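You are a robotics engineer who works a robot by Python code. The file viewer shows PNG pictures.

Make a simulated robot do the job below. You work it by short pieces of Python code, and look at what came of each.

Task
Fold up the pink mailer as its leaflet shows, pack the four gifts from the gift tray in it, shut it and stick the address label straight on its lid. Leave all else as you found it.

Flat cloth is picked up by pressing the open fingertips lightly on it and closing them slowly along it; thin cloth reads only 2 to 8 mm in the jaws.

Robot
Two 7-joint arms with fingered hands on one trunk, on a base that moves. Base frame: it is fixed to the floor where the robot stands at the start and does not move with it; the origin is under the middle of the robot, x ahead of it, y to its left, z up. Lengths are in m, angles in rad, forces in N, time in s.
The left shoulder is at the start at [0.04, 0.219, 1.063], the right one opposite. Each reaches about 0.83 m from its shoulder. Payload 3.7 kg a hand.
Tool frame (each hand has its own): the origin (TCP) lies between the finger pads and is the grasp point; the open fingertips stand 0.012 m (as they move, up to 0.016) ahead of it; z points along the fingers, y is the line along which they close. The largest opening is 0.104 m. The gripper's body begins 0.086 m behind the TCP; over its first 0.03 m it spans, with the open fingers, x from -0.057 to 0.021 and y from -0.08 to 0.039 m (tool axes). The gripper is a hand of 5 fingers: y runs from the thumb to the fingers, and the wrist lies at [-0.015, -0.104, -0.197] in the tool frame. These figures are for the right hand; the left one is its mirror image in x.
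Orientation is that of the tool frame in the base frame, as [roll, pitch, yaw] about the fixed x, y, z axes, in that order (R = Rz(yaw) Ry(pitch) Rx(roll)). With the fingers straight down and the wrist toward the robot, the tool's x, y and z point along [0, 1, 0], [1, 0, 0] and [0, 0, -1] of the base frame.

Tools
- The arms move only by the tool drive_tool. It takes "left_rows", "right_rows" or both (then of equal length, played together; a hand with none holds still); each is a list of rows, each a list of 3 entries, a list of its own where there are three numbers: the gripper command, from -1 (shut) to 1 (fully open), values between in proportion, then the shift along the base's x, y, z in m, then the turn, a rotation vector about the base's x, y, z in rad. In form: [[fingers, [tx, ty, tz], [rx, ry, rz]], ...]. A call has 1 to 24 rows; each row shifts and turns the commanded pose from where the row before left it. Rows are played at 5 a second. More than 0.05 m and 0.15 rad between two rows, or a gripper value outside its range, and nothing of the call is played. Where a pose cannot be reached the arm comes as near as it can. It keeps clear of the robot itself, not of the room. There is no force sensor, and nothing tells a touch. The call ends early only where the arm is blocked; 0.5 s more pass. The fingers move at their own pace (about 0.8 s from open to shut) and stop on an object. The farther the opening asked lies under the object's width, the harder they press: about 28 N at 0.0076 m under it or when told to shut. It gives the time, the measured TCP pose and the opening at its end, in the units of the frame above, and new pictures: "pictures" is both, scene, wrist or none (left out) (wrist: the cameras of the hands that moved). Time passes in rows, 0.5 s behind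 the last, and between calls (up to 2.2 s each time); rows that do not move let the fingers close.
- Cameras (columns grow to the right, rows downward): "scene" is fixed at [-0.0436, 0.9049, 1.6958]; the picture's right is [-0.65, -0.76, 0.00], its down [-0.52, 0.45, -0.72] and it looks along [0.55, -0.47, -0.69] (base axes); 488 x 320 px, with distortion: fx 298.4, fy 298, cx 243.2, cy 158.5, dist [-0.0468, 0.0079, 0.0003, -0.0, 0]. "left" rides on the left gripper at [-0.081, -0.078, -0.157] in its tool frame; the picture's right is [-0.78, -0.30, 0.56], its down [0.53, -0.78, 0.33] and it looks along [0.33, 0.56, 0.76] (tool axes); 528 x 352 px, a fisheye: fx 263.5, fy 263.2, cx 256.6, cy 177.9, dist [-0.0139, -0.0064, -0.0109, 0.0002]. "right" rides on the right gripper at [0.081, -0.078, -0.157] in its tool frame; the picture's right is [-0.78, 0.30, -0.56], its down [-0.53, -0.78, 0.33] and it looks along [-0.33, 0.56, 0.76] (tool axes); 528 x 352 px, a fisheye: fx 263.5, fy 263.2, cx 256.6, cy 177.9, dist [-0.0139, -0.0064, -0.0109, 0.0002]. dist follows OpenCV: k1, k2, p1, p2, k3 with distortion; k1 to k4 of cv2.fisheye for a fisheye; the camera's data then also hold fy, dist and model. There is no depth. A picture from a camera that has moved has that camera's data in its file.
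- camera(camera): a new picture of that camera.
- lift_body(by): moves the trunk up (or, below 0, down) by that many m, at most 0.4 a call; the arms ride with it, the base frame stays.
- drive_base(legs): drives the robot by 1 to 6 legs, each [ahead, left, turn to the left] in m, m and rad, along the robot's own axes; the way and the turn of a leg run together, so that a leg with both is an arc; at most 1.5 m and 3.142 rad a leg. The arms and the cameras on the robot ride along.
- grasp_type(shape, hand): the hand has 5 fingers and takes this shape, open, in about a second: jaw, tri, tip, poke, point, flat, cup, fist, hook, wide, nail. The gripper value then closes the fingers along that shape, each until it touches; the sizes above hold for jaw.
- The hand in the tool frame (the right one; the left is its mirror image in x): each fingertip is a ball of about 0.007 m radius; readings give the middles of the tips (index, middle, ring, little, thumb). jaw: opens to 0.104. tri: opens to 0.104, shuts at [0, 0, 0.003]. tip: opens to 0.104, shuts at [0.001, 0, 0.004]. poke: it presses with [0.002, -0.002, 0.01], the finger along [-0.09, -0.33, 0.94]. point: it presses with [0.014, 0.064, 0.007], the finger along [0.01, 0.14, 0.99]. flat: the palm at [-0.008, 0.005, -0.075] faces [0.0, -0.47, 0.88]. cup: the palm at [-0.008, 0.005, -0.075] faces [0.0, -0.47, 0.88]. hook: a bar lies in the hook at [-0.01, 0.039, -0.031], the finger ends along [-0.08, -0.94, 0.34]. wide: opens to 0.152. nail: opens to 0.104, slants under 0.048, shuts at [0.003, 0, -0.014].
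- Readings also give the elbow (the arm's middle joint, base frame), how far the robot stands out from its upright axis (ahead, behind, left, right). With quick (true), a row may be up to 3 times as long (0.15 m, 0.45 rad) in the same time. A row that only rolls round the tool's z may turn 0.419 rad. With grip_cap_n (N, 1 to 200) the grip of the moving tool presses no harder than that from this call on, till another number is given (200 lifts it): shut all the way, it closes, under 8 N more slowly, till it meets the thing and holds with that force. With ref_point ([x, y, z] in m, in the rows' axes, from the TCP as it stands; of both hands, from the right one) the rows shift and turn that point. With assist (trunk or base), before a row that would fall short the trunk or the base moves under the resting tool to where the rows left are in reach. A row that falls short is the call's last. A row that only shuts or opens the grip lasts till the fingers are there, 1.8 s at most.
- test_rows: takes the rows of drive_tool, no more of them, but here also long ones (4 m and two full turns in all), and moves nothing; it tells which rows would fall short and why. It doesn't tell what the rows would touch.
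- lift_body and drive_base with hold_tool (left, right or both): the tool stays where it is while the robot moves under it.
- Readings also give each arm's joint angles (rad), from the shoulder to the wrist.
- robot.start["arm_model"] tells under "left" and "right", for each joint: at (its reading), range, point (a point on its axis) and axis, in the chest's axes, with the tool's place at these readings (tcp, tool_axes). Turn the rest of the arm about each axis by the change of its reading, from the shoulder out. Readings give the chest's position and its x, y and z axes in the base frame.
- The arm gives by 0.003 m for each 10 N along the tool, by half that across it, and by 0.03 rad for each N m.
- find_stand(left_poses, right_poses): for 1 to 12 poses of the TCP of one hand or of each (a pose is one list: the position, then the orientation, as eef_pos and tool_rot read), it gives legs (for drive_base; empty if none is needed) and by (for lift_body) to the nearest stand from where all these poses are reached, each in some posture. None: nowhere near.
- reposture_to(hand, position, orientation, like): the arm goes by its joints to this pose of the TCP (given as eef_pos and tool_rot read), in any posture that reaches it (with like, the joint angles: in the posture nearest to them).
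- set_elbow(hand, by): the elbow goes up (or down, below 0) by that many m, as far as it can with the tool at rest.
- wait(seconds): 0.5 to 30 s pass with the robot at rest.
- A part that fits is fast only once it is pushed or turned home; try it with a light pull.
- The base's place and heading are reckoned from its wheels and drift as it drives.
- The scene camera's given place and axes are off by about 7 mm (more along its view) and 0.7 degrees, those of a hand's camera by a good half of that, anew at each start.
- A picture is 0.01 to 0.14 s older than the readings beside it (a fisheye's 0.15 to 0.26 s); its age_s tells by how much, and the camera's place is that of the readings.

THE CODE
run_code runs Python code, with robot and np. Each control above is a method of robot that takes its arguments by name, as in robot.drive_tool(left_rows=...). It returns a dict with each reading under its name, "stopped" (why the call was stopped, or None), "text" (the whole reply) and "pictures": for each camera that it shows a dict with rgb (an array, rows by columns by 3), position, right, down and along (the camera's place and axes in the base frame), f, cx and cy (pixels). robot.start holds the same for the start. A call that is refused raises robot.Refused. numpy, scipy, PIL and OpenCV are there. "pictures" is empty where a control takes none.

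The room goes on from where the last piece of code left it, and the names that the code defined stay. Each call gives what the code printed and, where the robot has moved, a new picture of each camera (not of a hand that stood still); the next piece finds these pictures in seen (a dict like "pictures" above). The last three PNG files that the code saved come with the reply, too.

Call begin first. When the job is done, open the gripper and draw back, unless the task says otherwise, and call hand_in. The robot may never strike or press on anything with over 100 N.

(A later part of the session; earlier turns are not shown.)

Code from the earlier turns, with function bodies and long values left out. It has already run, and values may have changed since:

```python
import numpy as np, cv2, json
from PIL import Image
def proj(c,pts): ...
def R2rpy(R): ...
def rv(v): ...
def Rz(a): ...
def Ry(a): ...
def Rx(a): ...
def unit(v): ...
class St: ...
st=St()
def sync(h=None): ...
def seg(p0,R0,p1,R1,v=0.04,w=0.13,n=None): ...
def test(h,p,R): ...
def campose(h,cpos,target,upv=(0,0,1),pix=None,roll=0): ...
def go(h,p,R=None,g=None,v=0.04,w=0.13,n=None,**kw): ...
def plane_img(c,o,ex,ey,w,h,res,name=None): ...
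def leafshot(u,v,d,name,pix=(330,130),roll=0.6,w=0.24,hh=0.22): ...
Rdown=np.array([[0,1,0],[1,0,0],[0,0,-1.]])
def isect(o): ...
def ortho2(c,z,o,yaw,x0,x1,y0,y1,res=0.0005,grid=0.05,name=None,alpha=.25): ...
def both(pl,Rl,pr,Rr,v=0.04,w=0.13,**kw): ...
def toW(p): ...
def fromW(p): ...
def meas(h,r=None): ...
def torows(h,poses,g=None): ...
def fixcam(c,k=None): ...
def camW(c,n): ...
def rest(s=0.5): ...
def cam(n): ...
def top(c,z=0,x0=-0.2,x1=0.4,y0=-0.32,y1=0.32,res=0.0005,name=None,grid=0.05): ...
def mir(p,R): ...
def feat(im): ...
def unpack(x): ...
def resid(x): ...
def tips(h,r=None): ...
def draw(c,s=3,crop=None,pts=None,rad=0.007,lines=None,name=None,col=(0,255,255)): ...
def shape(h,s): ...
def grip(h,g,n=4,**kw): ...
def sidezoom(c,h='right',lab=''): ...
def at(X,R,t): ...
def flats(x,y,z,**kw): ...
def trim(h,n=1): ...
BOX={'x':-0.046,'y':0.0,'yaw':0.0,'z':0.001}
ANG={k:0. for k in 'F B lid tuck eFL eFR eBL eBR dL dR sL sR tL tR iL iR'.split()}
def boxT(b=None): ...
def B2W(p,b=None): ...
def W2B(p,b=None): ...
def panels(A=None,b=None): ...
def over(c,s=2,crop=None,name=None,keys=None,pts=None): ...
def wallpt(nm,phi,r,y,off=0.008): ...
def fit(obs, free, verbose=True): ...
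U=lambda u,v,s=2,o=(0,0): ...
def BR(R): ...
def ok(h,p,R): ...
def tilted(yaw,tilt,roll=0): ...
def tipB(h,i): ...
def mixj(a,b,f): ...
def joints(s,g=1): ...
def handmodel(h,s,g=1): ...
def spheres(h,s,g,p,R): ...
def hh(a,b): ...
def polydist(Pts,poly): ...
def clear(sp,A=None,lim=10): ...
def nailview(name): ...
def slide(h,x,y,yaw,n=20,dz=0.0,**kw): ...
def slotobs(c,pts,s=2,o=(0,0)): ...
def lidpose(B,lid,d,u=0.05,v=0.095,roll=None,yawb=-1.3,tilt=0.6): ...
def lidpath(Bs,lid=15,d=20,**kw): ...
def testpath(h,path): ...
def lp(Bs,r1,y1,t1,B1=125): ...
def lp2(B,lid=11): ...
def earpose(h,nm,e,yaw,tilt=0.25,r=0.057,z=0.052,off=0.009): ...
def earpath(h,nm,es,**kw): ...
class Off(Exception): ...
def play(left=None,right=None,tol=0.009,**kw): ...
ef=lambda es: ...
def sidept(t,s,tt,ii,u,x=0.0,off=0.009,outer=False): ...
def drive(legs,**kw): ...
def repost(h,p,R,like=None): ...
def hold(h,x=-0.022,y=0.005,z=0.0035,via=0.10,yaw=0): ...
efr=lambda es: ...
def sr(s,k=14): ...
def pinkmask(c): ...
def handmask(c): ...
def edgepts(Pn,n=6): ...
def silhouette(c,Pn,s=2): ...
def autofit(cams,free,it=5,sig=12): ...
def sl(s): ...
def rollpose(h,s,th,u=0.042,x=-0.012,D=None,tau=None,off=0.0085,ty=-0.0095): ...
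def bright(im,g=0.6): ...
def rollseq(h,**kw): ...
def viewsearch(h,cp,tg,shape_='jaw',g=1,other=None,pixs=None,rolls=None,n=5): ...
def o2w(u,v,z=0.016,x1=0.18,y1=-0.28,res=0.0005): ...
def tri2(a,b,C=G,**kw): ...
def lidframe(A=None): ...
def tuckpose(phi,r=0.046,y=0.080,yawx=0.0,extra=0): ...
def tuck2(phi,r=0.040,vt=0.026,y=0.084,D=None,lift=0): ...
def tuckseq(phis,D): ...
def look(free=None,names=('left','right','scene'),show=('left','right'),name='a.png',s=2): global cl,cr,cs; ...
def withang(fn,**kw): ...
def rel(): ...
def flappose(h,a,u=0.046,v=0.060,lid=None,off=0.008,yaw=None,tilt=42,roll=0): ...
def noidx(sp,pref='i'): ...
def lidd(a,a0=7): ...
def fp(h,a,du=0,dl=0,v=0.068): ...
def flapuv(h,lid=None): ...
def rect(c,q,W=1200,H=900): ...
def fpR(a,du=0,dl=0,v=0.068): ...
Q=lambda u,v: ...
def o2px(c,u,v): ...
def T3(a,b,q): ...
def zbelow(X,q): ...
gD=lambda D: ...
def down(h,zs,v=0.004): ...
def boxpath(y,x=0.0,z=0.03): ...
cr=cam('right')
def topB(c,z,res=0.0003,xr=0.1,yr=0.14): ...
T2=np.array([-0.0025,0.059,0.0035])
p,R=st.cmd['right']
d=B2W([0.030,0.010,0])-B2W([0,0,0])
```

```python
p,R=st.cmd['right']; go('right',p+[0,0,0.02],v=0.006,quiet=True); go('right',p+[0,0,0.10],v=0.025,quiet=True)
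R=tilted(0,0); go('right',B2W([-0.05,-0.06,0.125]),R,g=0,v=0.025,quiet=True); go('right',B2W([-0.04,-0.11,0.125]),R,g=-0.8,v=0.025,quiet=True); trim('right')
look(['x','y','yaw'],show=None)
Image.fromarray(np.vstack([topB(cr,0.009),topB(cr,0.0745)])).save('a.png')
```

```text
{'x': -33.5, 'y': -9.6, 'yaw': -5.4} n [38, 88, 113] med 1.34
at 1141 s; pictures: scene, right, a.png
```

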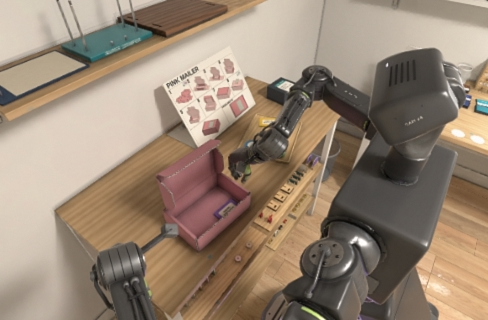

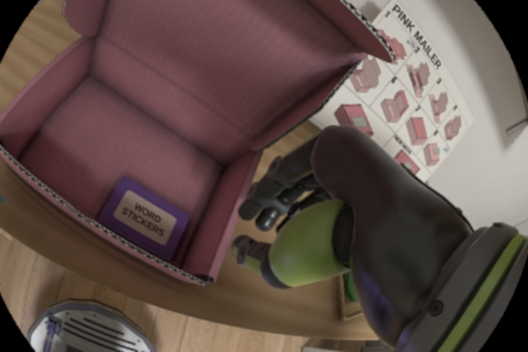

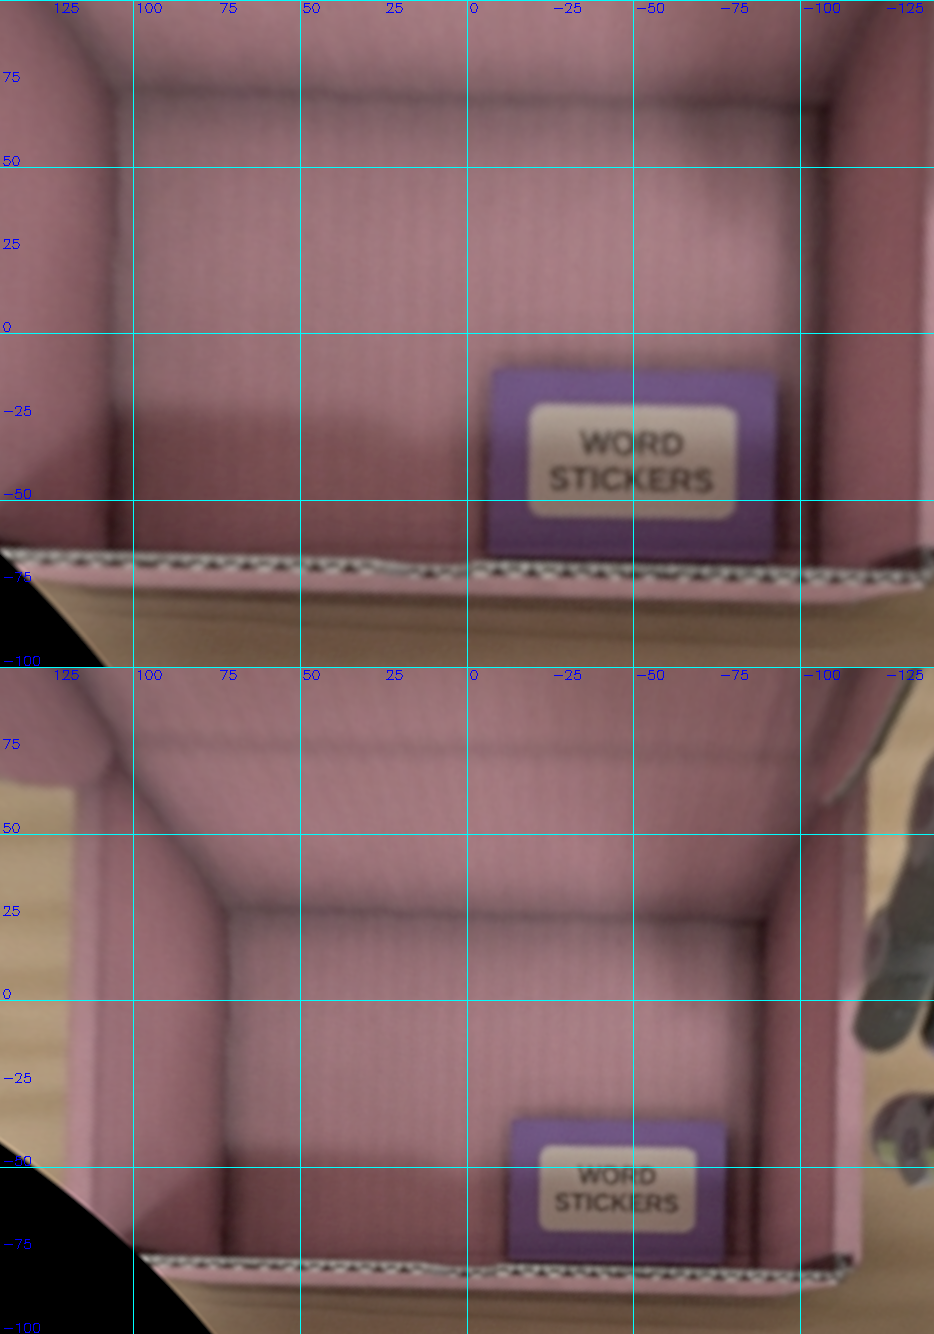

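```python
BOX.update(x=-0.0345,y=-0.010,yaw=np.radians(-6.8))
y1,y4,y3=np.array([0.0936,-0.5032]),np.array([0.0171,-0.5505]),np.array([0.0488,-0.5996])
cY=(y1+y3)/2; dY=unit(y3-y4); yY=np.arctan2(dY[1],dY[0]); print(cY,np.degrees(yY),np.linalg.norm(y3-y4),np.degrees(np.arctan2(*(y1-y4)[::-1])))
yY=np.radians(-57.8); R=Rz(yY)@Rdown
pY=np.r_[cY,0.0]+R[:,0]*0.012-R[:,1]*0.002
go('right',[-0.03,-0.35,0.12],quiet=True)
shape('right','tri'); sync('right')
path=seg(*st.cmd['right'],pY+[0,0,0.06],R,0.03,0.12); print(testpath('right',path+[(pY+[0,0,0.016],R)]))
play(right=path)
for g in (0.0,0.28):
    grip('right',g,n=4); rest(); print(g,np.array(st.last['right_fingertips'])*1000)
go('right',pY+[0,0,0.04],R,v=0.02,quiet=True); print(trim('right'))
c=cam('right'); t=tips('right'); t[:,2]=0.012
draw(c,4,(130,100,390,330),pts=t,name='a.png')
```

```text
[ 0.0712 -0.5514] -57.15285654621097 0.05844399028129414 31.728528914952452
every row is in reach
right at [ 0.0809 -0.5431  0.061 ] err [0.641  0.1796 1.    ] rot err 0.004 open 0.0973
0.0 [[  9.3  32.7   4.6]
 [ -9.4  33.    4.2]
 [-24.6  -7.5 -55.1]
 [-36.6  -7.9 -62.3]
 [  0.2 -35.1   3.5]]
0.28 [[  8.8  39.7   4.6]
 [ -9.2  40.1   4.7]
 [-24.6  -7.5 -55.1]
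 [-36.6  -7.9 -62.3]
 [  0.3 -40.9   2.7]]
[-0.8  0.7  1.1]
at 1155 s; pictures: scene, right, a.png
```

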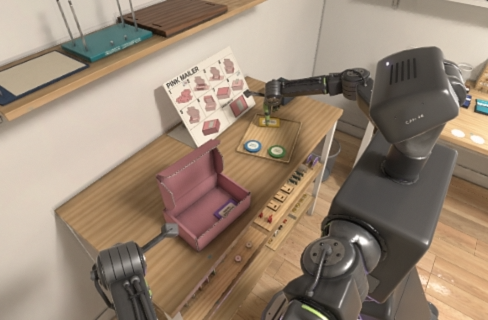

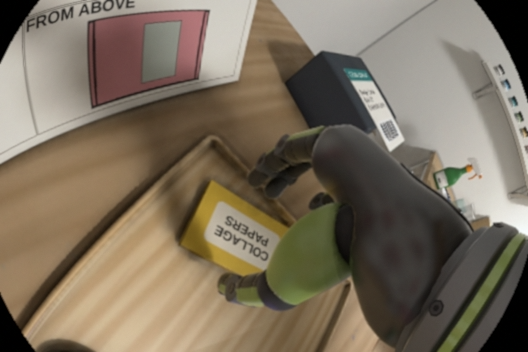

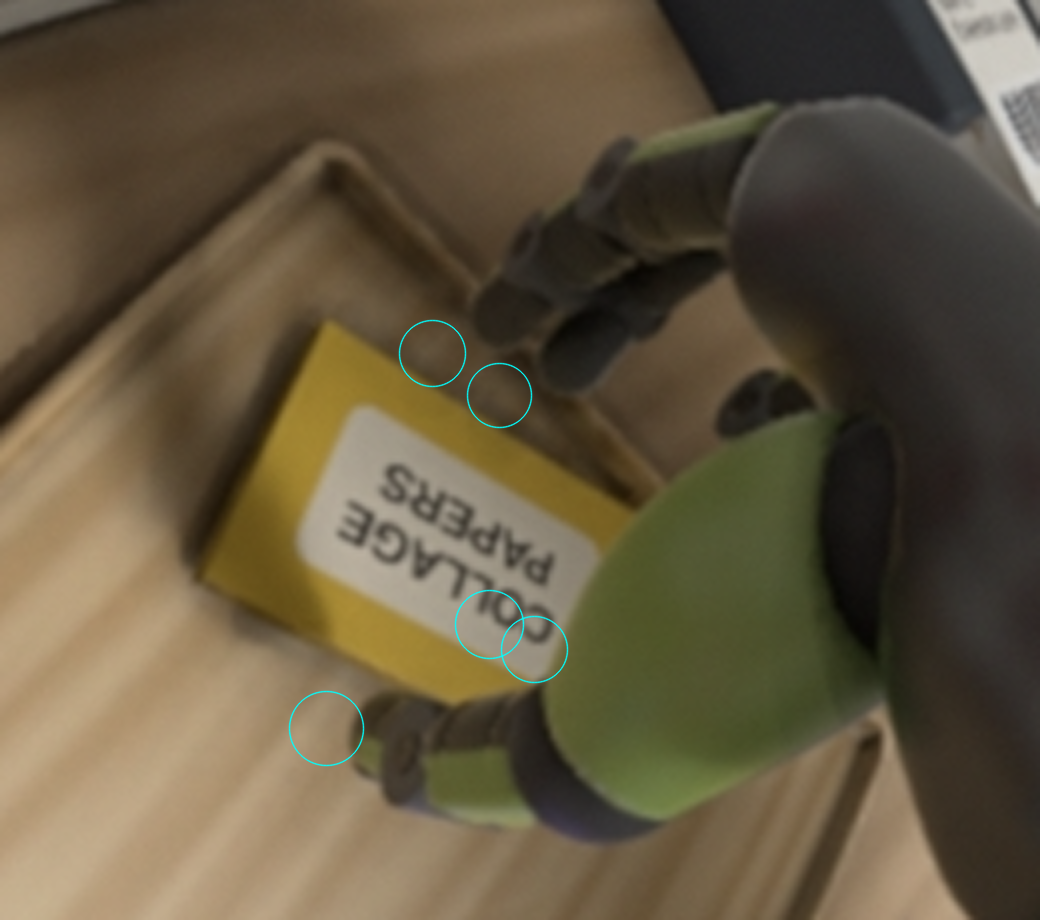

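```python
R2=R@Rx(-0.015); p=st.cmd['right'][0]+R[:,1]*0.0016
go('right',p,R2,quiet=True); trim('right')
down('right',[0.023,0.018,0.0145])
r=grip('right',-1,n=8,grip_cap_n=6); print(r['right_opening'],np.array(r['right_fingertips'])[[0,1,4]]*1000,(tips('right')[:,2]*1000).round(1))
p,R=st.cmd['right']; go('right',p+[0,0,0.014],v=0.004); rest(); ims=[]
for i in range(3):
    print(st.last['right_opening'],(np.array(st.last['right_fingertips'])[[0,1,4]]*1000).ravel()); ims.append(draw(cam('right'),4,(170,140,320,310))); rest(5)
Image.fromarray(np.hstack(ims)).save('a.png')
```

```text
cmd 23.0 err [ 1.  -2.   1.3] tips z [20.4 20.3 79.2 86.4 20.9]
cmd 18.0 err [ 0.3 -0.8  1.8] tips z [16.  15.9 74.7 81.9 16.3]
cmd 14.5 err [ 0.8 -1.9  3. ] tips z [13.5 13.4 72.4 79.6 14.2]
0.0533 [[  8.2  32.4   3.5]
 [ -8.7  32.4   3.8]
 [  0.  -38.3   3. ]] [14.4 14.  82.1 87.9 13.9]
right at [ 0.0832 -0.545   0.0298] err [ 2.0291 -0.3183  1.3   ] rot err 0.004 open 0.0533
0.0533 [  8.2  32.4   3.5  -8.7  32.4   3.8  -0.3 -36.4   3.3]
0.0523 [  8.2  32.4   3.5  -8.7  32.4   3.8  -0.3 -36.4   3.3]
0.0523 [  9.3  31.5   3.9  -8.7  32.4   3.8  -0.9 -36.8   2.5]
at 1184 s; pictures: scene, right, a.png
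```

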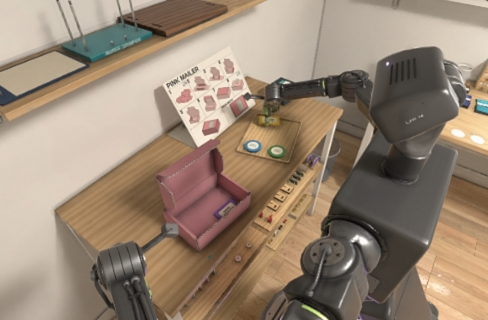

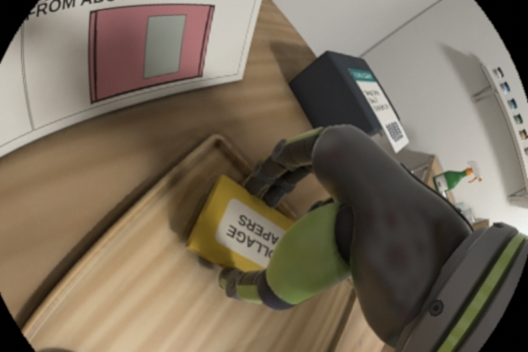

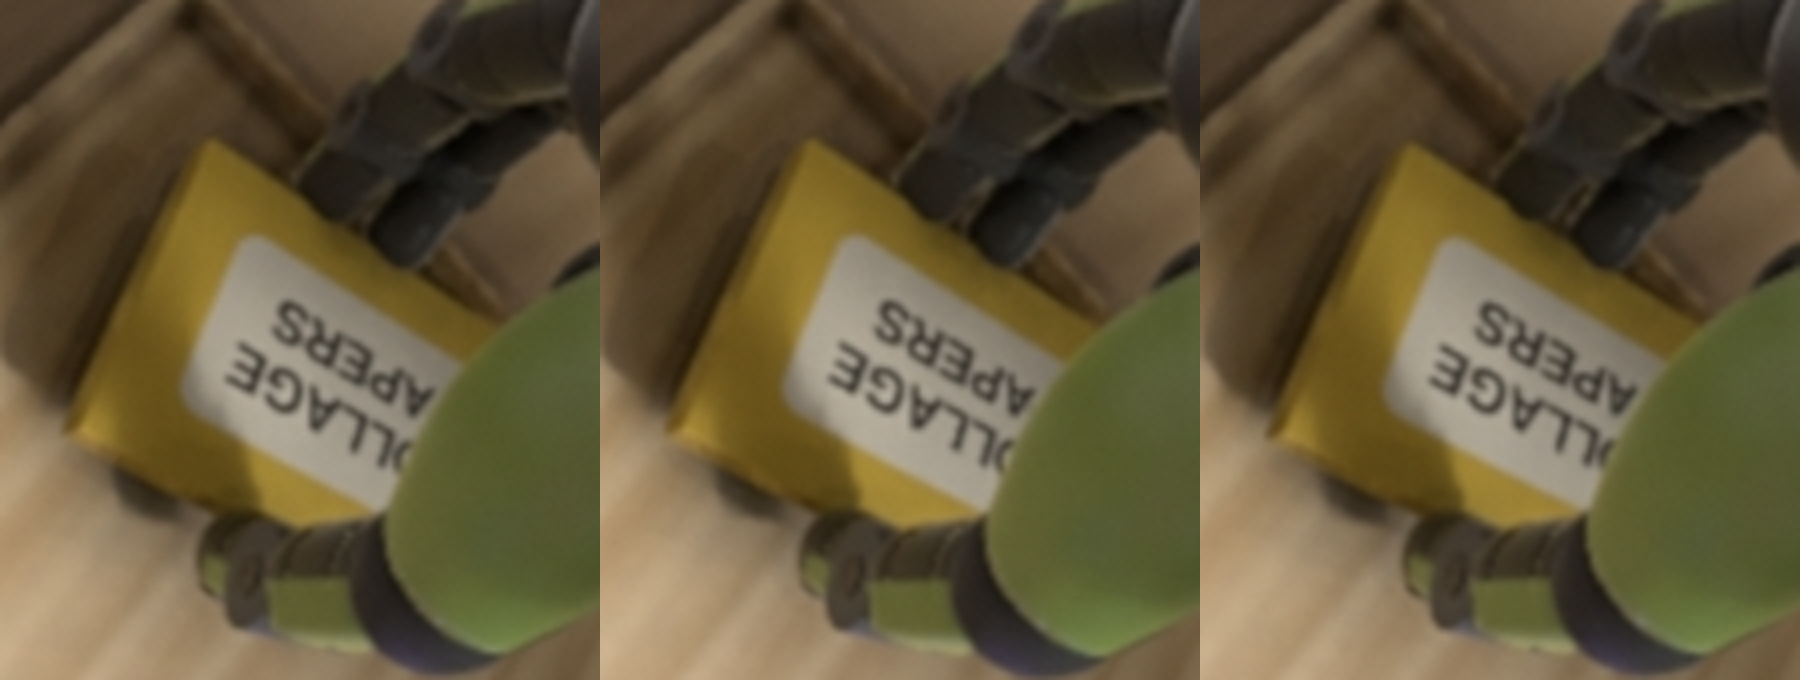

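```python
p,R=st.cmd['right']; go('right',p-R[:,1]*0.025-R[:,0]*0.010,v=0.005,quiet=True)
down('right',[0.018])
grip('right',0.33,n=5); p,R=st.cmd['right']; go('right',p+[0,0,0.035],v=0.008,quiet=True); go('right',p+[0,0,0.05]-R[:,0]*0.06,quiet=True); trim('right')
c=cam('right'); top(c,0.0128,-0.06,0.14,-0.64,-0.44,0.00025,name='a.png',grid=0.02); print(p)
```

```text
cmd 18.0 err [ 2.2 -0.6  0.2] tips z [14.6 14.9 84.2 88.7 14.6]
[ 0.0594 -0.5288  0.018 ]
at 1196 s; pictures: scene, right, a.png
```

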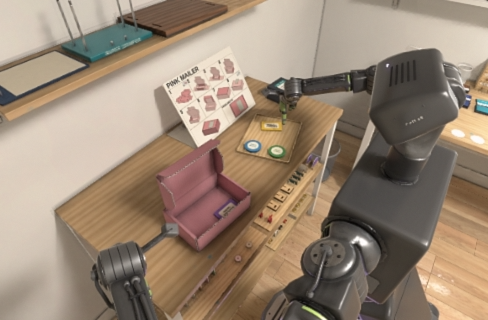

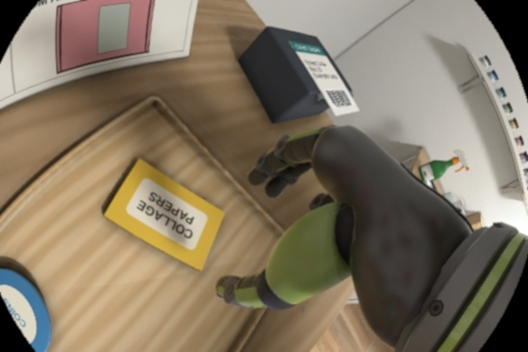

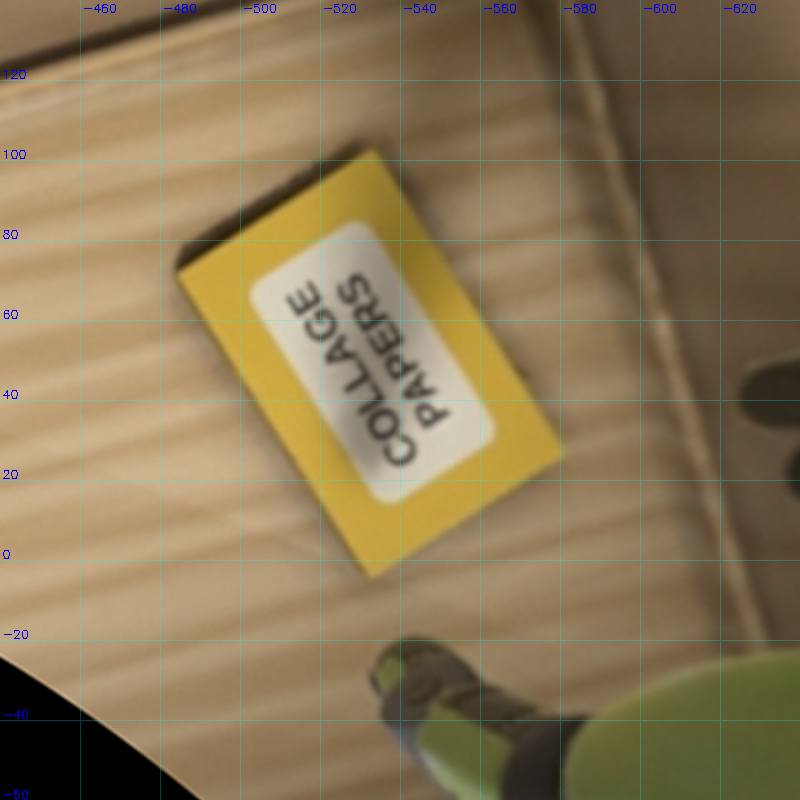

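```python
def pick(c,yaw,gopen,z=0.0135,cap=6,lift=0.025):
    R=Rz(yaw)@Rdown@Rx(-0.012); p=np.r_[c,0.04]+R[:,1]*0.001
    go('right',p+[0,0,0.015],R,g=gopen,v=0.03,quiet=True); go('right',p,R,quiet=True); print(trim('right'))
    down('right',[0.022,z],v=0.005)
    r=grip('right',-1,n=8,grip_cap_n=cap); print(r['right_opening'],(np.array(r['right_fingertips'])[[0,1,4]]*1000).ravel(),(tips('right')[[0,1,4],2]*1000).round(1))
    p,R=st.cmd['right']; go('right',p+[0,0,lift],v=0.005,quiet=True); rest()
def watch(n=3,dt=5):
    ims=[]
    for i in range(n):
        print(st.last['right_opening'],(np.array(st.last['right_fingertips'])[[0,1,4]]*1000).ravel()); ims.append(draw(cam('right'),4,(170,140,320,310)))
        if i<n-1: rest(dt)
    Image.fromarray(np.hstack(ims)).save('a.png')
pick([0.0493,-0.5332],np.radians(-58),0.38); watch()
```

```text
[ 0.4 -0.8 -0.5]
cmd 22.0 err [ 0.1 -1.4 -0.7] tips z [18.  18.2 76.8 83.3 18.2]
cmd 13.5 err [ 1.2 -2.6  3.5] tips z [13.5 14.  72.5 78.9 14.2]
0.0524 [  9.2  27.4   2.8  -9.3  26.7   4.1  -1.3 -42.    2.7] [14.9 13.6 14. ]
0.051 [  7.9  28.4   3.1  -9.3  26.7   4.1   0.3 -41.4   3.3]
0.0515 [  8.7  27.    4.1  -9.3  26.7   4.1  -0.9 -40.5   3.5]
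0.0513 [  8.7  27.    4.1  -9.3  26.7   4.1  -0.4 -42.2   2.9]
at 1219 s; pictures: scene, right, a.png
```

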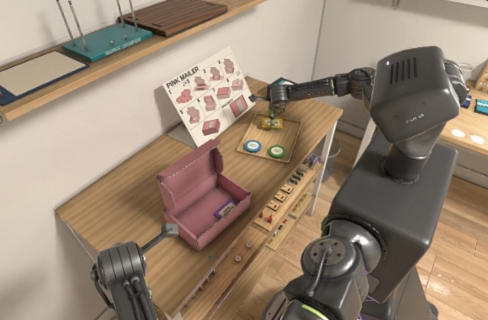

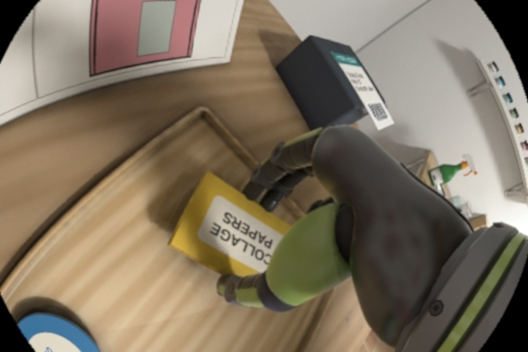

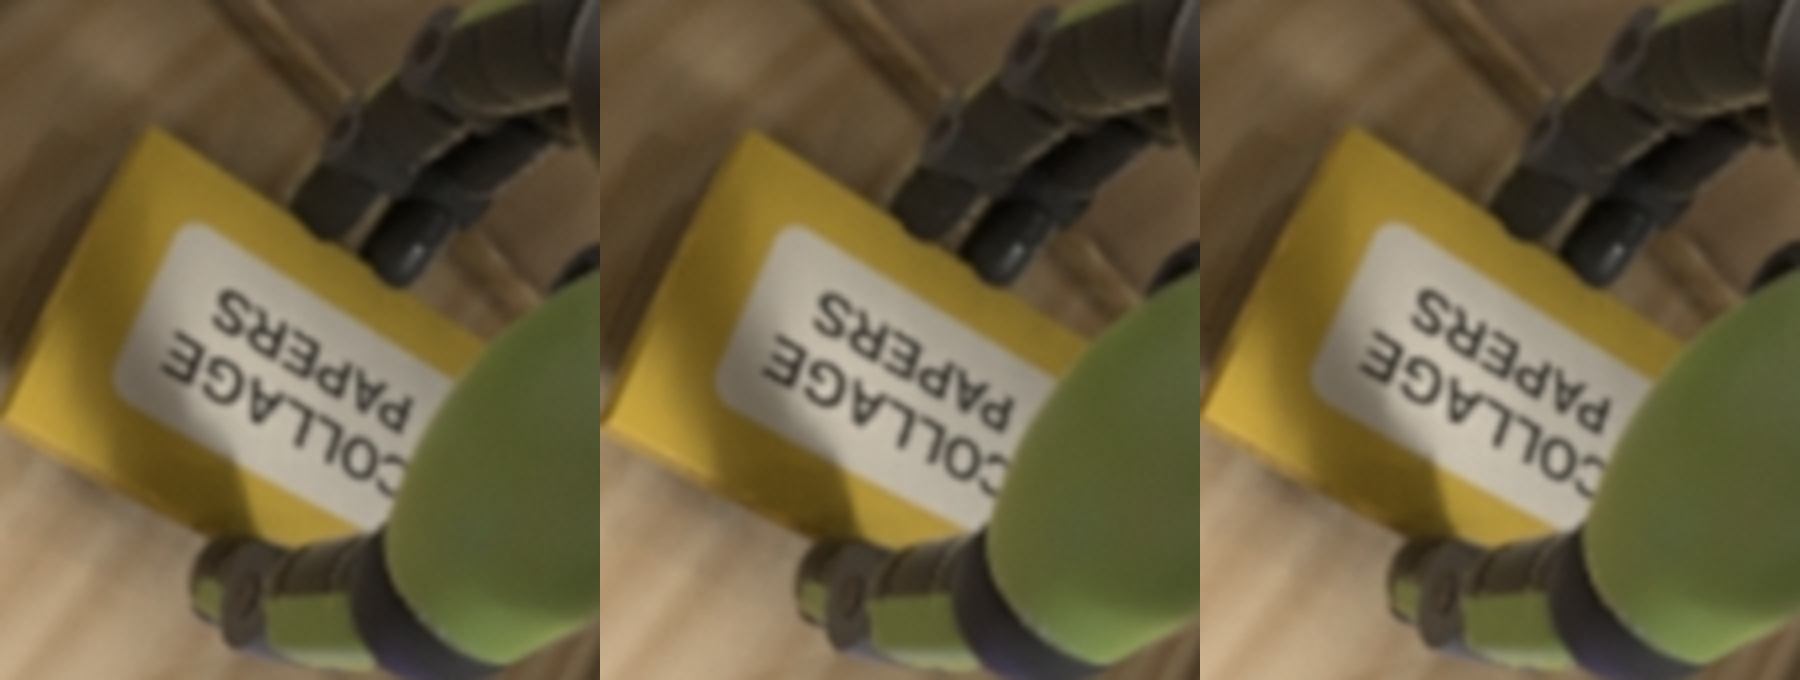

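```python
def boxpath(y,x=0.0,z=0.03,zc=0.125):
    R=tilted(0,0); p,R0=st.cmd['right']
    w=[(np.array([p[0]-0.02,p[1]+0.02,0.055]),R),(B2W([-0.042,-0.22,zc]),R),(B2W([-0.042,y,zc]),R),(B2W([x,y,0.085]),R),(B2W([x,y,z]),R)]
    path=[]; q=(p,R0)
    for i,b in enumerate(w): path+=seg(*q,*b,0.02 if i<3 else 0.012,0.08); q=b
    return path
path=boxpath(0.050,0.012,0.030); t=testpath('right',path); print(t,len(path))
print([c for c in (clear(spheres('right','jaw',0.1,q[0],q[1]),lim=8) for q in path) if c])
if t.startswith('every'):
    play(right=path[:14]); print(st.last['right_opening'])
    if st.last['right_opening']>0.04:
        play(right=path[14:]); rest(); print(st.last['right_opening'])
cr=cam('right'); over(cr,2,name='a.png')
```

```text
every row is in reach 54
[{'dR': (5.9, 'm1')}]
right at [ 0.0136 -0.4814  0.0636] err [-0.6941 -1.5326  0.2471] rot err 0.004 open 0.0513
0.0513
right at [-0.017   0.0351  0.0312] err [-0.3736 -3.0775  0.2   ] rot err 0.007 open 0.0513
0.0513
at 1235 s; pictures: scene, right, a.png
```

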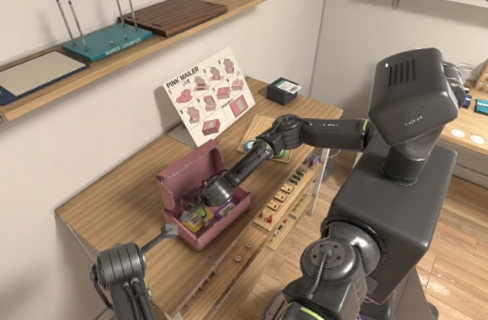

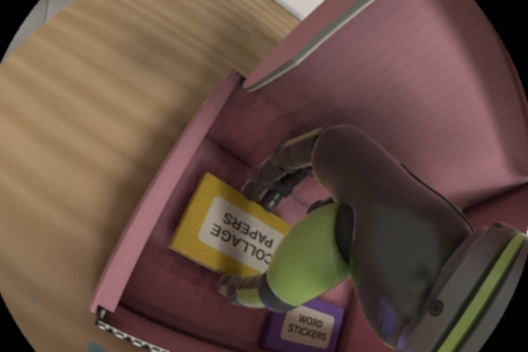

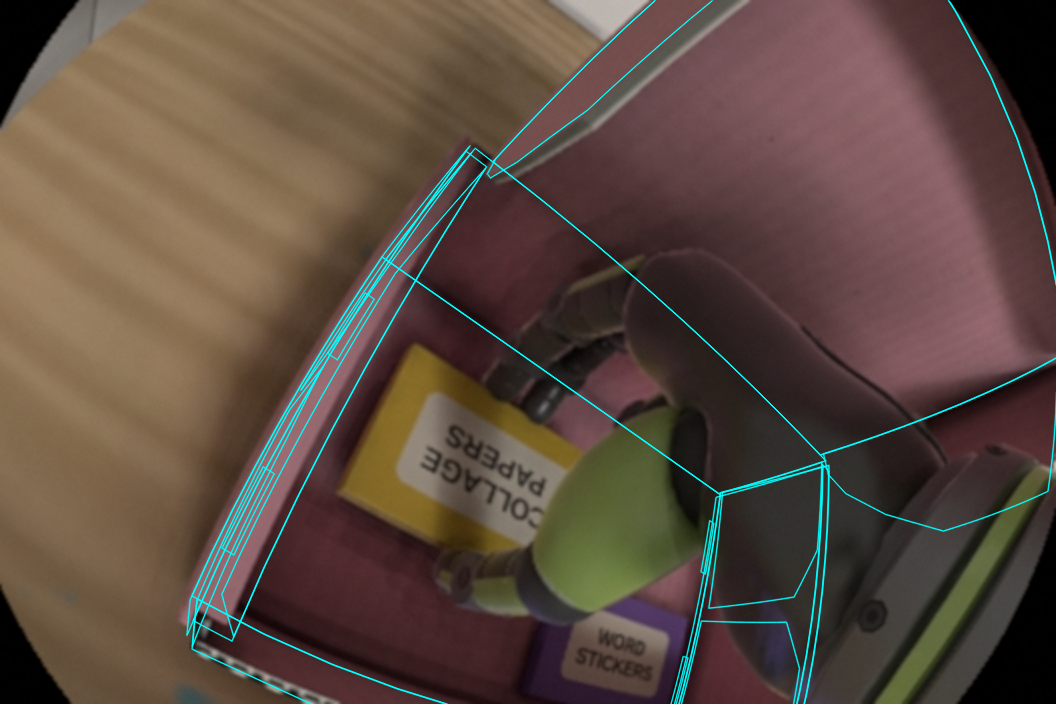

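```python
down('right',[0.020,0.0145])
grip('right',0.36,n=5)
def boxout(y,zc=0.125):
    R=tilted(0,0); p=W2B(st.cmd['right'][0])
    go('right',B2W([p[0],p[1],0.05]),R,v=0.01,quiet=True); go('right',B2W([p[0]-0.01,p[1],0.09]),R,v=0.02,quiet=True); go('right',B2W([-0.055,p[1],zc]),R,v=0.025,quiet=True)
    go('right',B2W([-0.055,-0.10,zc]),R,v=0.03,quiet=True); rest(); c=cam('right')
    go('right',B2W([-0.055,-0.24,zc]),R,v=0.03,quiet=True); return c
c1=boxout(0.05)
go('right',[-0.02,-0.47,0.10],Rz(0.2)@Rdown,quiet=True); trim('right'); c=cam('right')
Image.fromarray(topB(c1,0.009)).save('b.png'); top(c,0.0158,-0.14,0.11,-0.50,-0.28,0.00025,name='a.png',grid=0.02)
```

```text
cmd 20.0 err [ 0.3 -2.4  0.6] tips z [16.6 16.6 85.8 91.7 18.1]
cmd 14.5 err [-0.3 -3.3  0. ] tips z [10.5 10.5 79.7 85.6 12. ]
at 1253 s; pictures: scene, right, b.png, a.png
```

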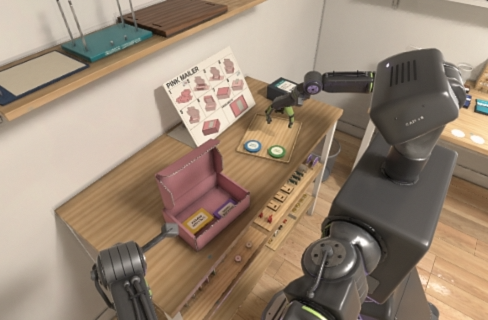

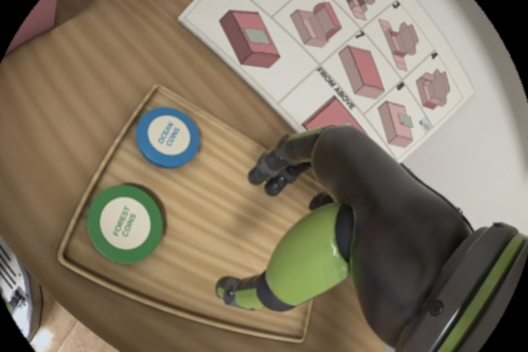

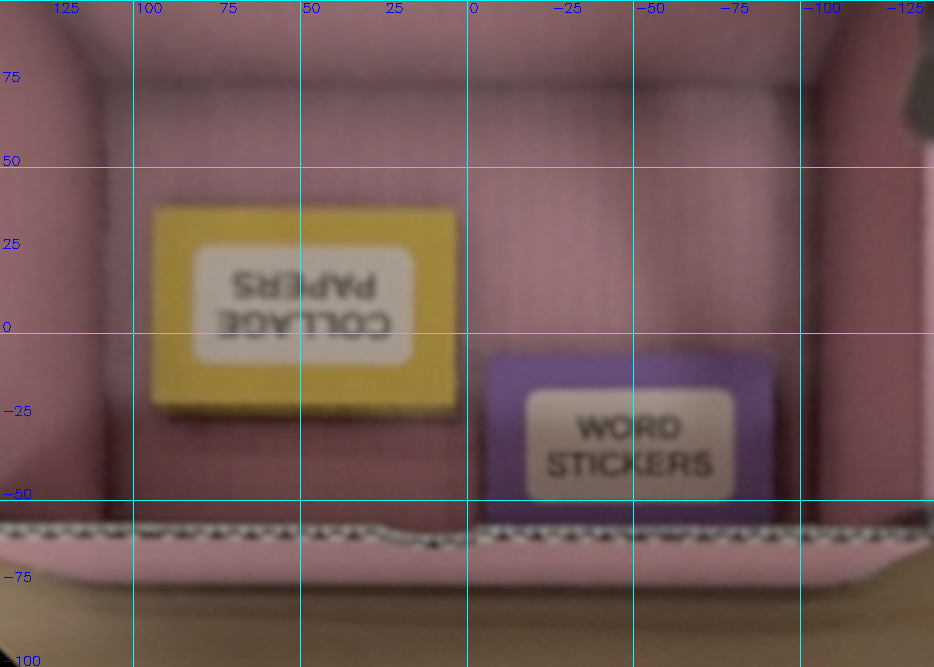

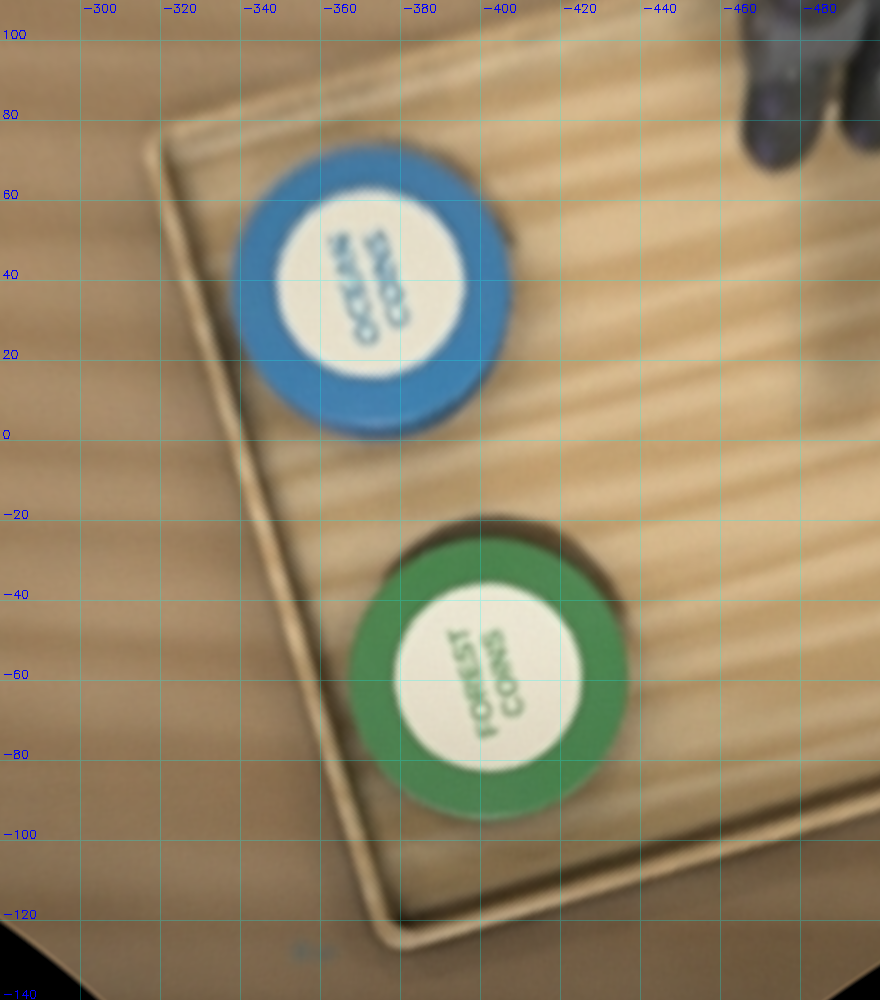

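```python
cG=np.array([-0.0592,-0.4018]); yG=np.radians(32)
print(ok('right',np.r_[cG,0.015],Rz(yG)@Rdown))
pick(cG+0.0005*np.array([np.cos(yG),np.sin(yG)]),yG,0.50,z=0.0155,cap=8); watch(2)
```

```text
True
[ 0.4 -0.9 -0.8]
cmd 22.0 err [ 0.4 -0.7  0.6] tips z [18.5 19.8 78.3 85.3 19.7]
cmd 15.5 err [ 1.3 -1.3  1.6] tips z [13.1 12.9 72.8 79.9 14.1]
0.0629 [  9.4  38.2   3.8  -9.   38.3   3.7   0.3 -40.7   3.3] [13.3 13.4 13.2]
0.0629 [  9.4  38.2   3.8  -9.   38.3   3.7   0.3 -40.7   3.3]
0.0635 [  9.4  38.2   3.8  -9.   38.3   3.7   0.3 -40.7   3.3]
at 1272 s; pictures: scene, right, a.png
```

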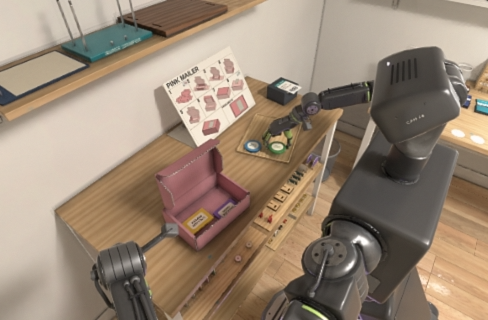

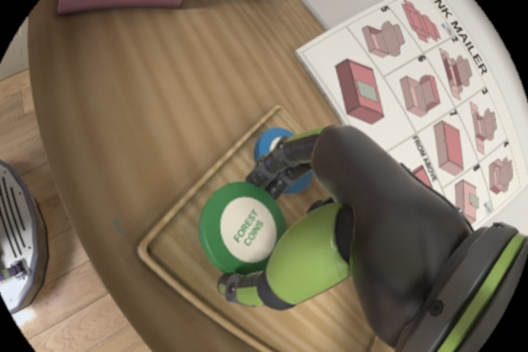

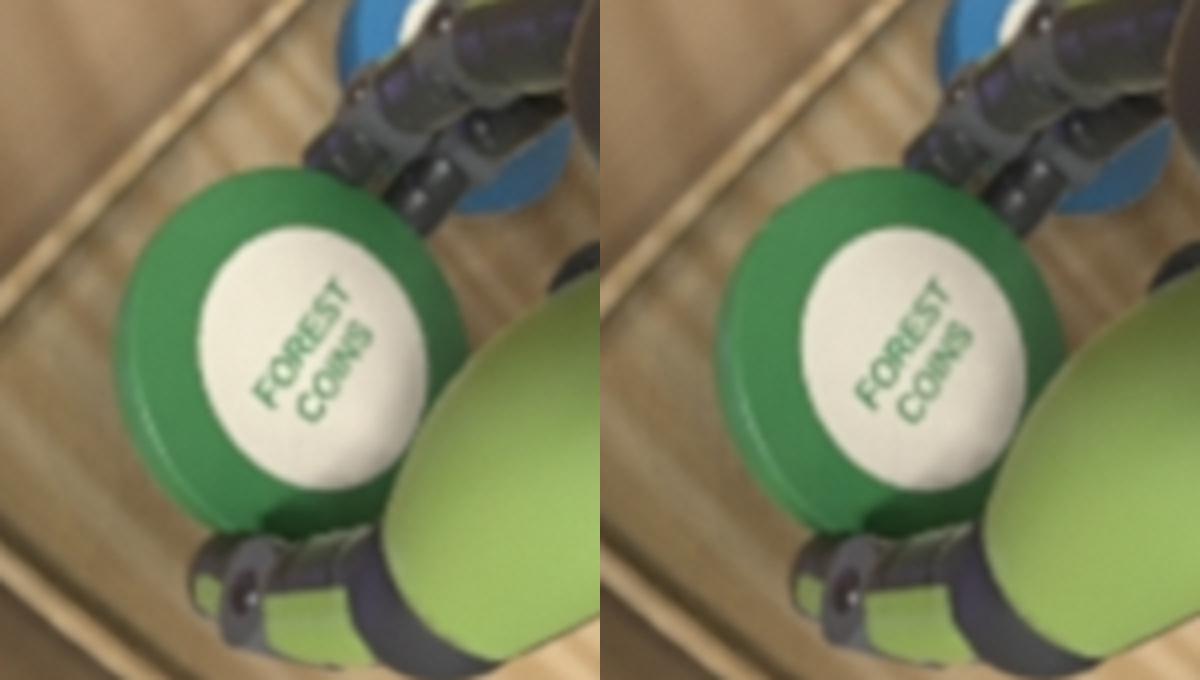

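```python
def boxpath(y,x=0.0,z=0.03,zc=0.125):
    R=tilted(0,0); p,R0=st.cmd['right']
    w=[(np.array([p[0],p[1],0.06]),R),(B2W([-0.052,-0.22,zc]),R),(B2W([-0.052,y,zc]),R),(B2W([x,y,0.085]),R),(B2W([x,y,z]),R)]
    path=[]; q=(p,R0)
    for i,b in enumerate(w): path+=seg(*q,*b,0.02 if i<3 else 0.012,0.08); q=b
    return path
path=boxpath(0.049,0.008,0.036); t=testpath('right',path); print(t,len(path))
print([c for c in (clear(spheres('right','jaw',0.3,q[0],q[1]),lim=8) for q in path) if c])
if t.startswith('every'):
    play(right=path); print(trim('right'),st.last['right_opening'])
    if st.last['right_opening']>0.05:
        down('right',[0.026,0.0215]); grip('right',0.52,n=5)
        c1=boxout(0.05); Image.fromarray(topB(c1,0.02)).save('b.png')
        go('right',[0.04,-0.46,0.08],Rz(0.0)@Rdown,quiet=True); trim('right'); c=cam('right'); top(c,0.0105,-0.03,0.11,-0.44,-0.30,0.00015,name='a.png',grid=0.02)
```

```text
every row is in reach 45
[]
right at [-0.0209  0.0354  0.0372] err [-0.1209 -2.2876  0.2   ] rot err 0.003 open 0.0622
[-0.3  0.6 -0.1] 0.0622
cmd 26.0 err [ 0.2  1.1 -2. ] tips z [20.  20.1 89.6 94.7 20.9]
cmd 21.5 err [1.6 1.8 2.2] tips z [20.  20.  89.2 94.3 20.3]
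at 1305 s; pictures: scene, right, b.png, a.png
```

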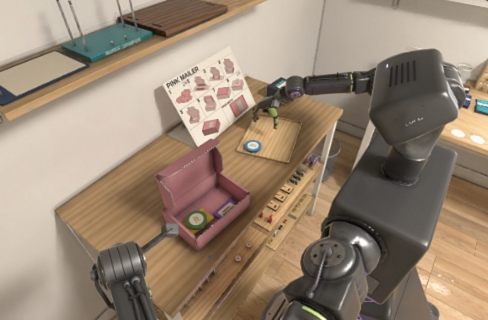

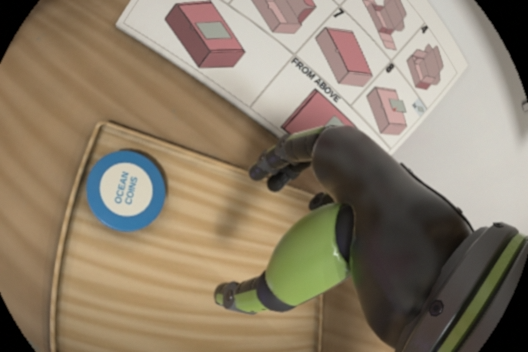

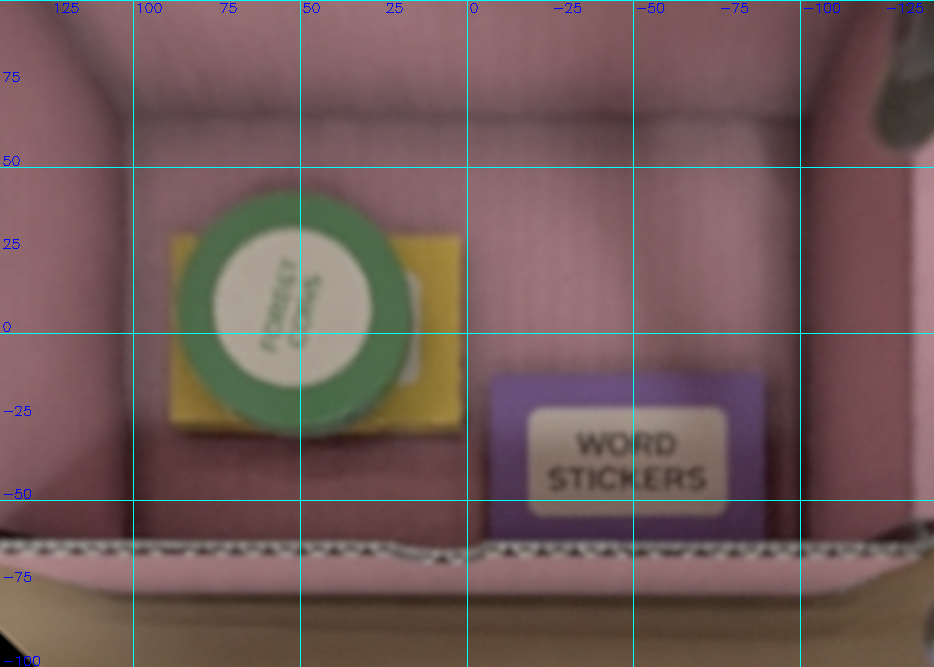

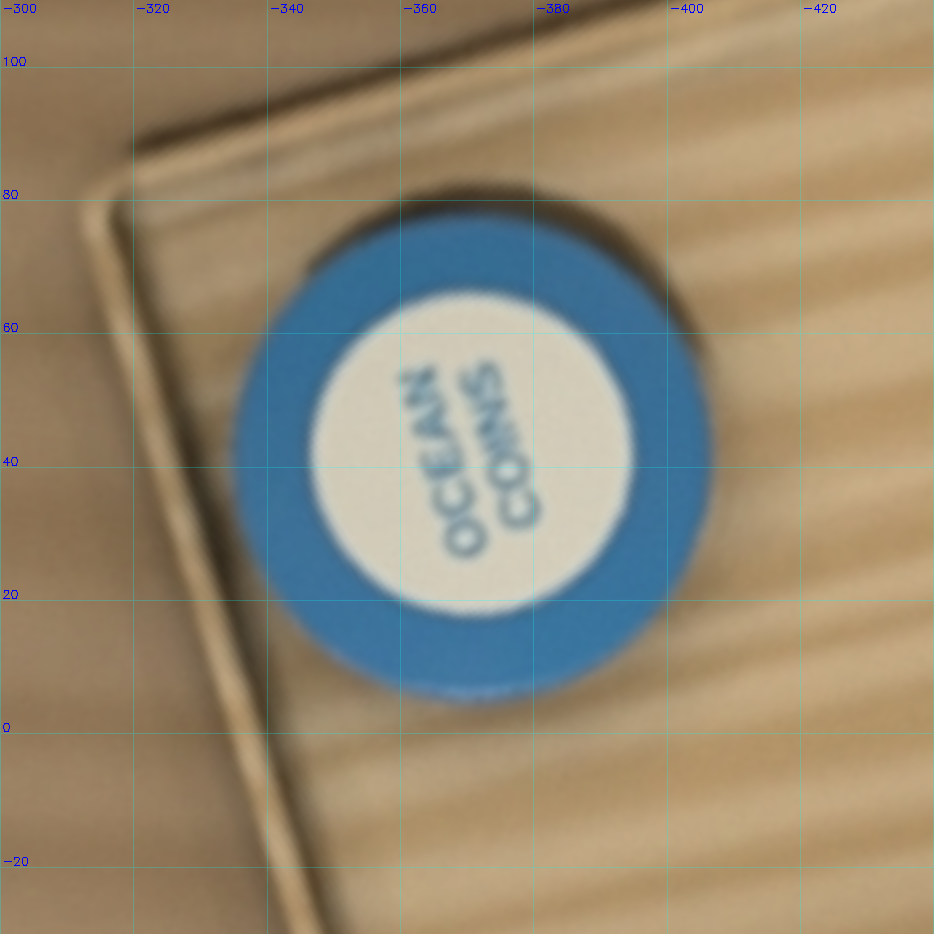

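```python
pick(np.array([0.0396,-0.3716]),np.radians(-18),0.52,z=0.0155,cap=8); watch(2,3)
o=st.last['right_opening']
if 0.058<o<0.068:
    path=boxpath(0.050,0.007,0.046); t=testpath('right',path); print(t,len(path))
    if t.startswith('every'):
        play(right=path); print(trim('right'),st.last['right_opening'])
        if st.last['right_opening']>0.05:
            down('right',[0.037,0.033]); cr=cam('right'); over(cr,2,name='b.png')
```

```text
[-0.5 -0.  -0.1]
cmd 22.0 err [ 1.3 -2.  -0.3] tips z [18.2 18.5 76.1 84.5 17.9]
cmd 15.5 err [-0.  -0.4  0.5] tips z [12.2 12.5 70.4 78.8 12.5]
0.0633 [  8.9  36.    4.   -8.5  36.1   3.5  -0.4 -43.    2.3] [12.8 13.3 13.8]
0.0632 [  8.9  36.    4.   -8.5  36.1   3.5  -0.4 -43.    2.3]
0.0632 [  8.9  36.    4.   -8.5  36.1   3.5  -0.4 -43.    2.3]
every row is in reach 39
right at [-0.0218  0.0389  0.0484] err [-0.1825  0.1016  1.4   ] rot err 0.003 open 0.0638
[ 0.7  1.  -2.9] 0.0638
cmd 37.0 err [-0.1  0.5 -1. ] tips z [ 31.9  32.4 101.5 107.3  32.8]
cmd 33.0 err [1.  1.1 2.8] tips z [ 31.7  32.5 101.2 106.9  32.6]
at 1335 s; pictures: scene, right, a.png, b.png
```

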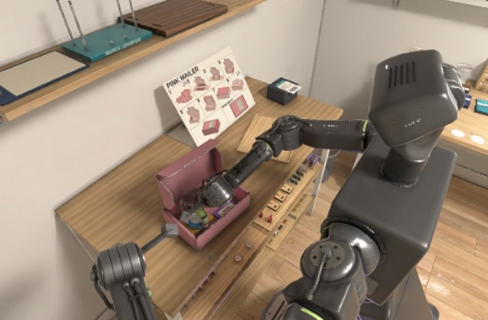

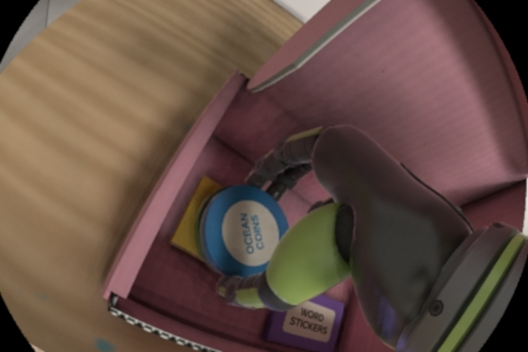

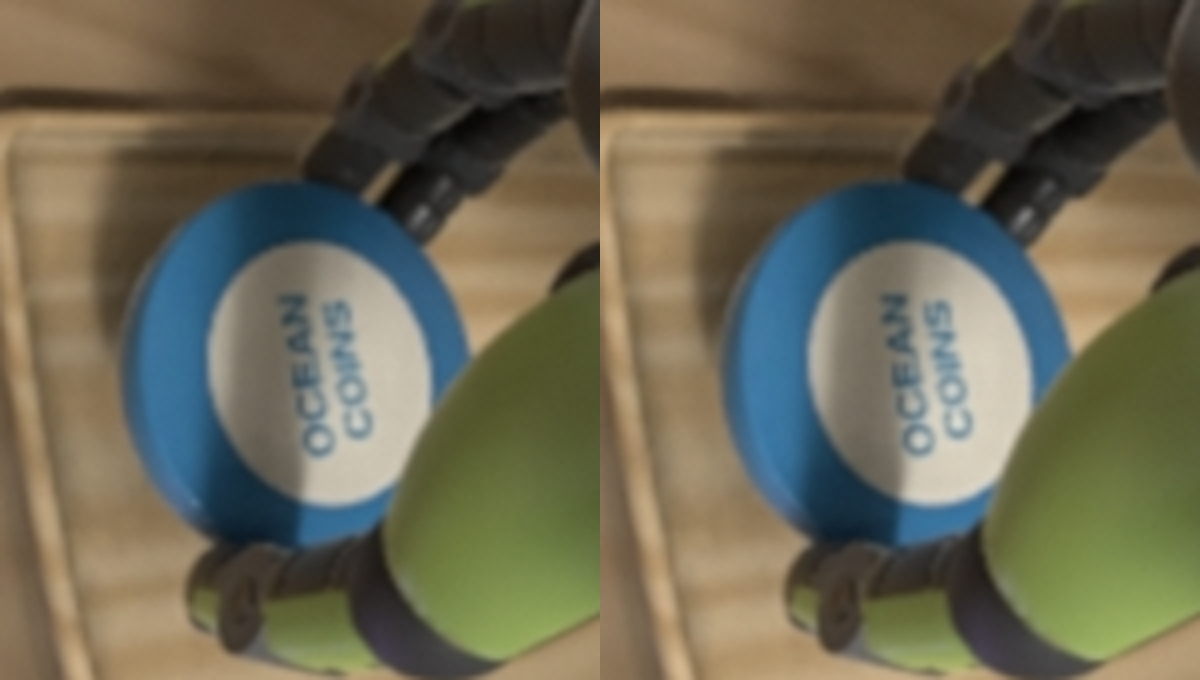

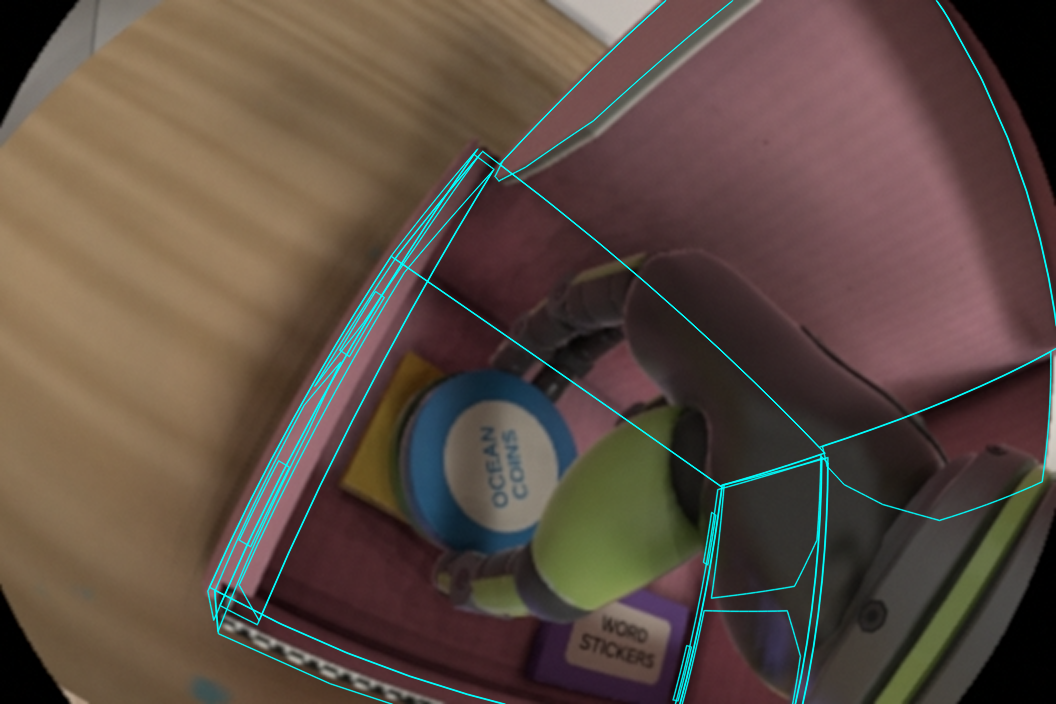

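```python
grip('right',0.52,n=5)
c1=boxout(0.05); Image.fromarray(np.vstack([topB(c1,0.03),topB(c1,0.0755)])).save('a.png')
over(c1,3,(0,0,440,352),name='b.png')
```

```text
at 1346 s; pictures: scene, right, a.png, b.png
```

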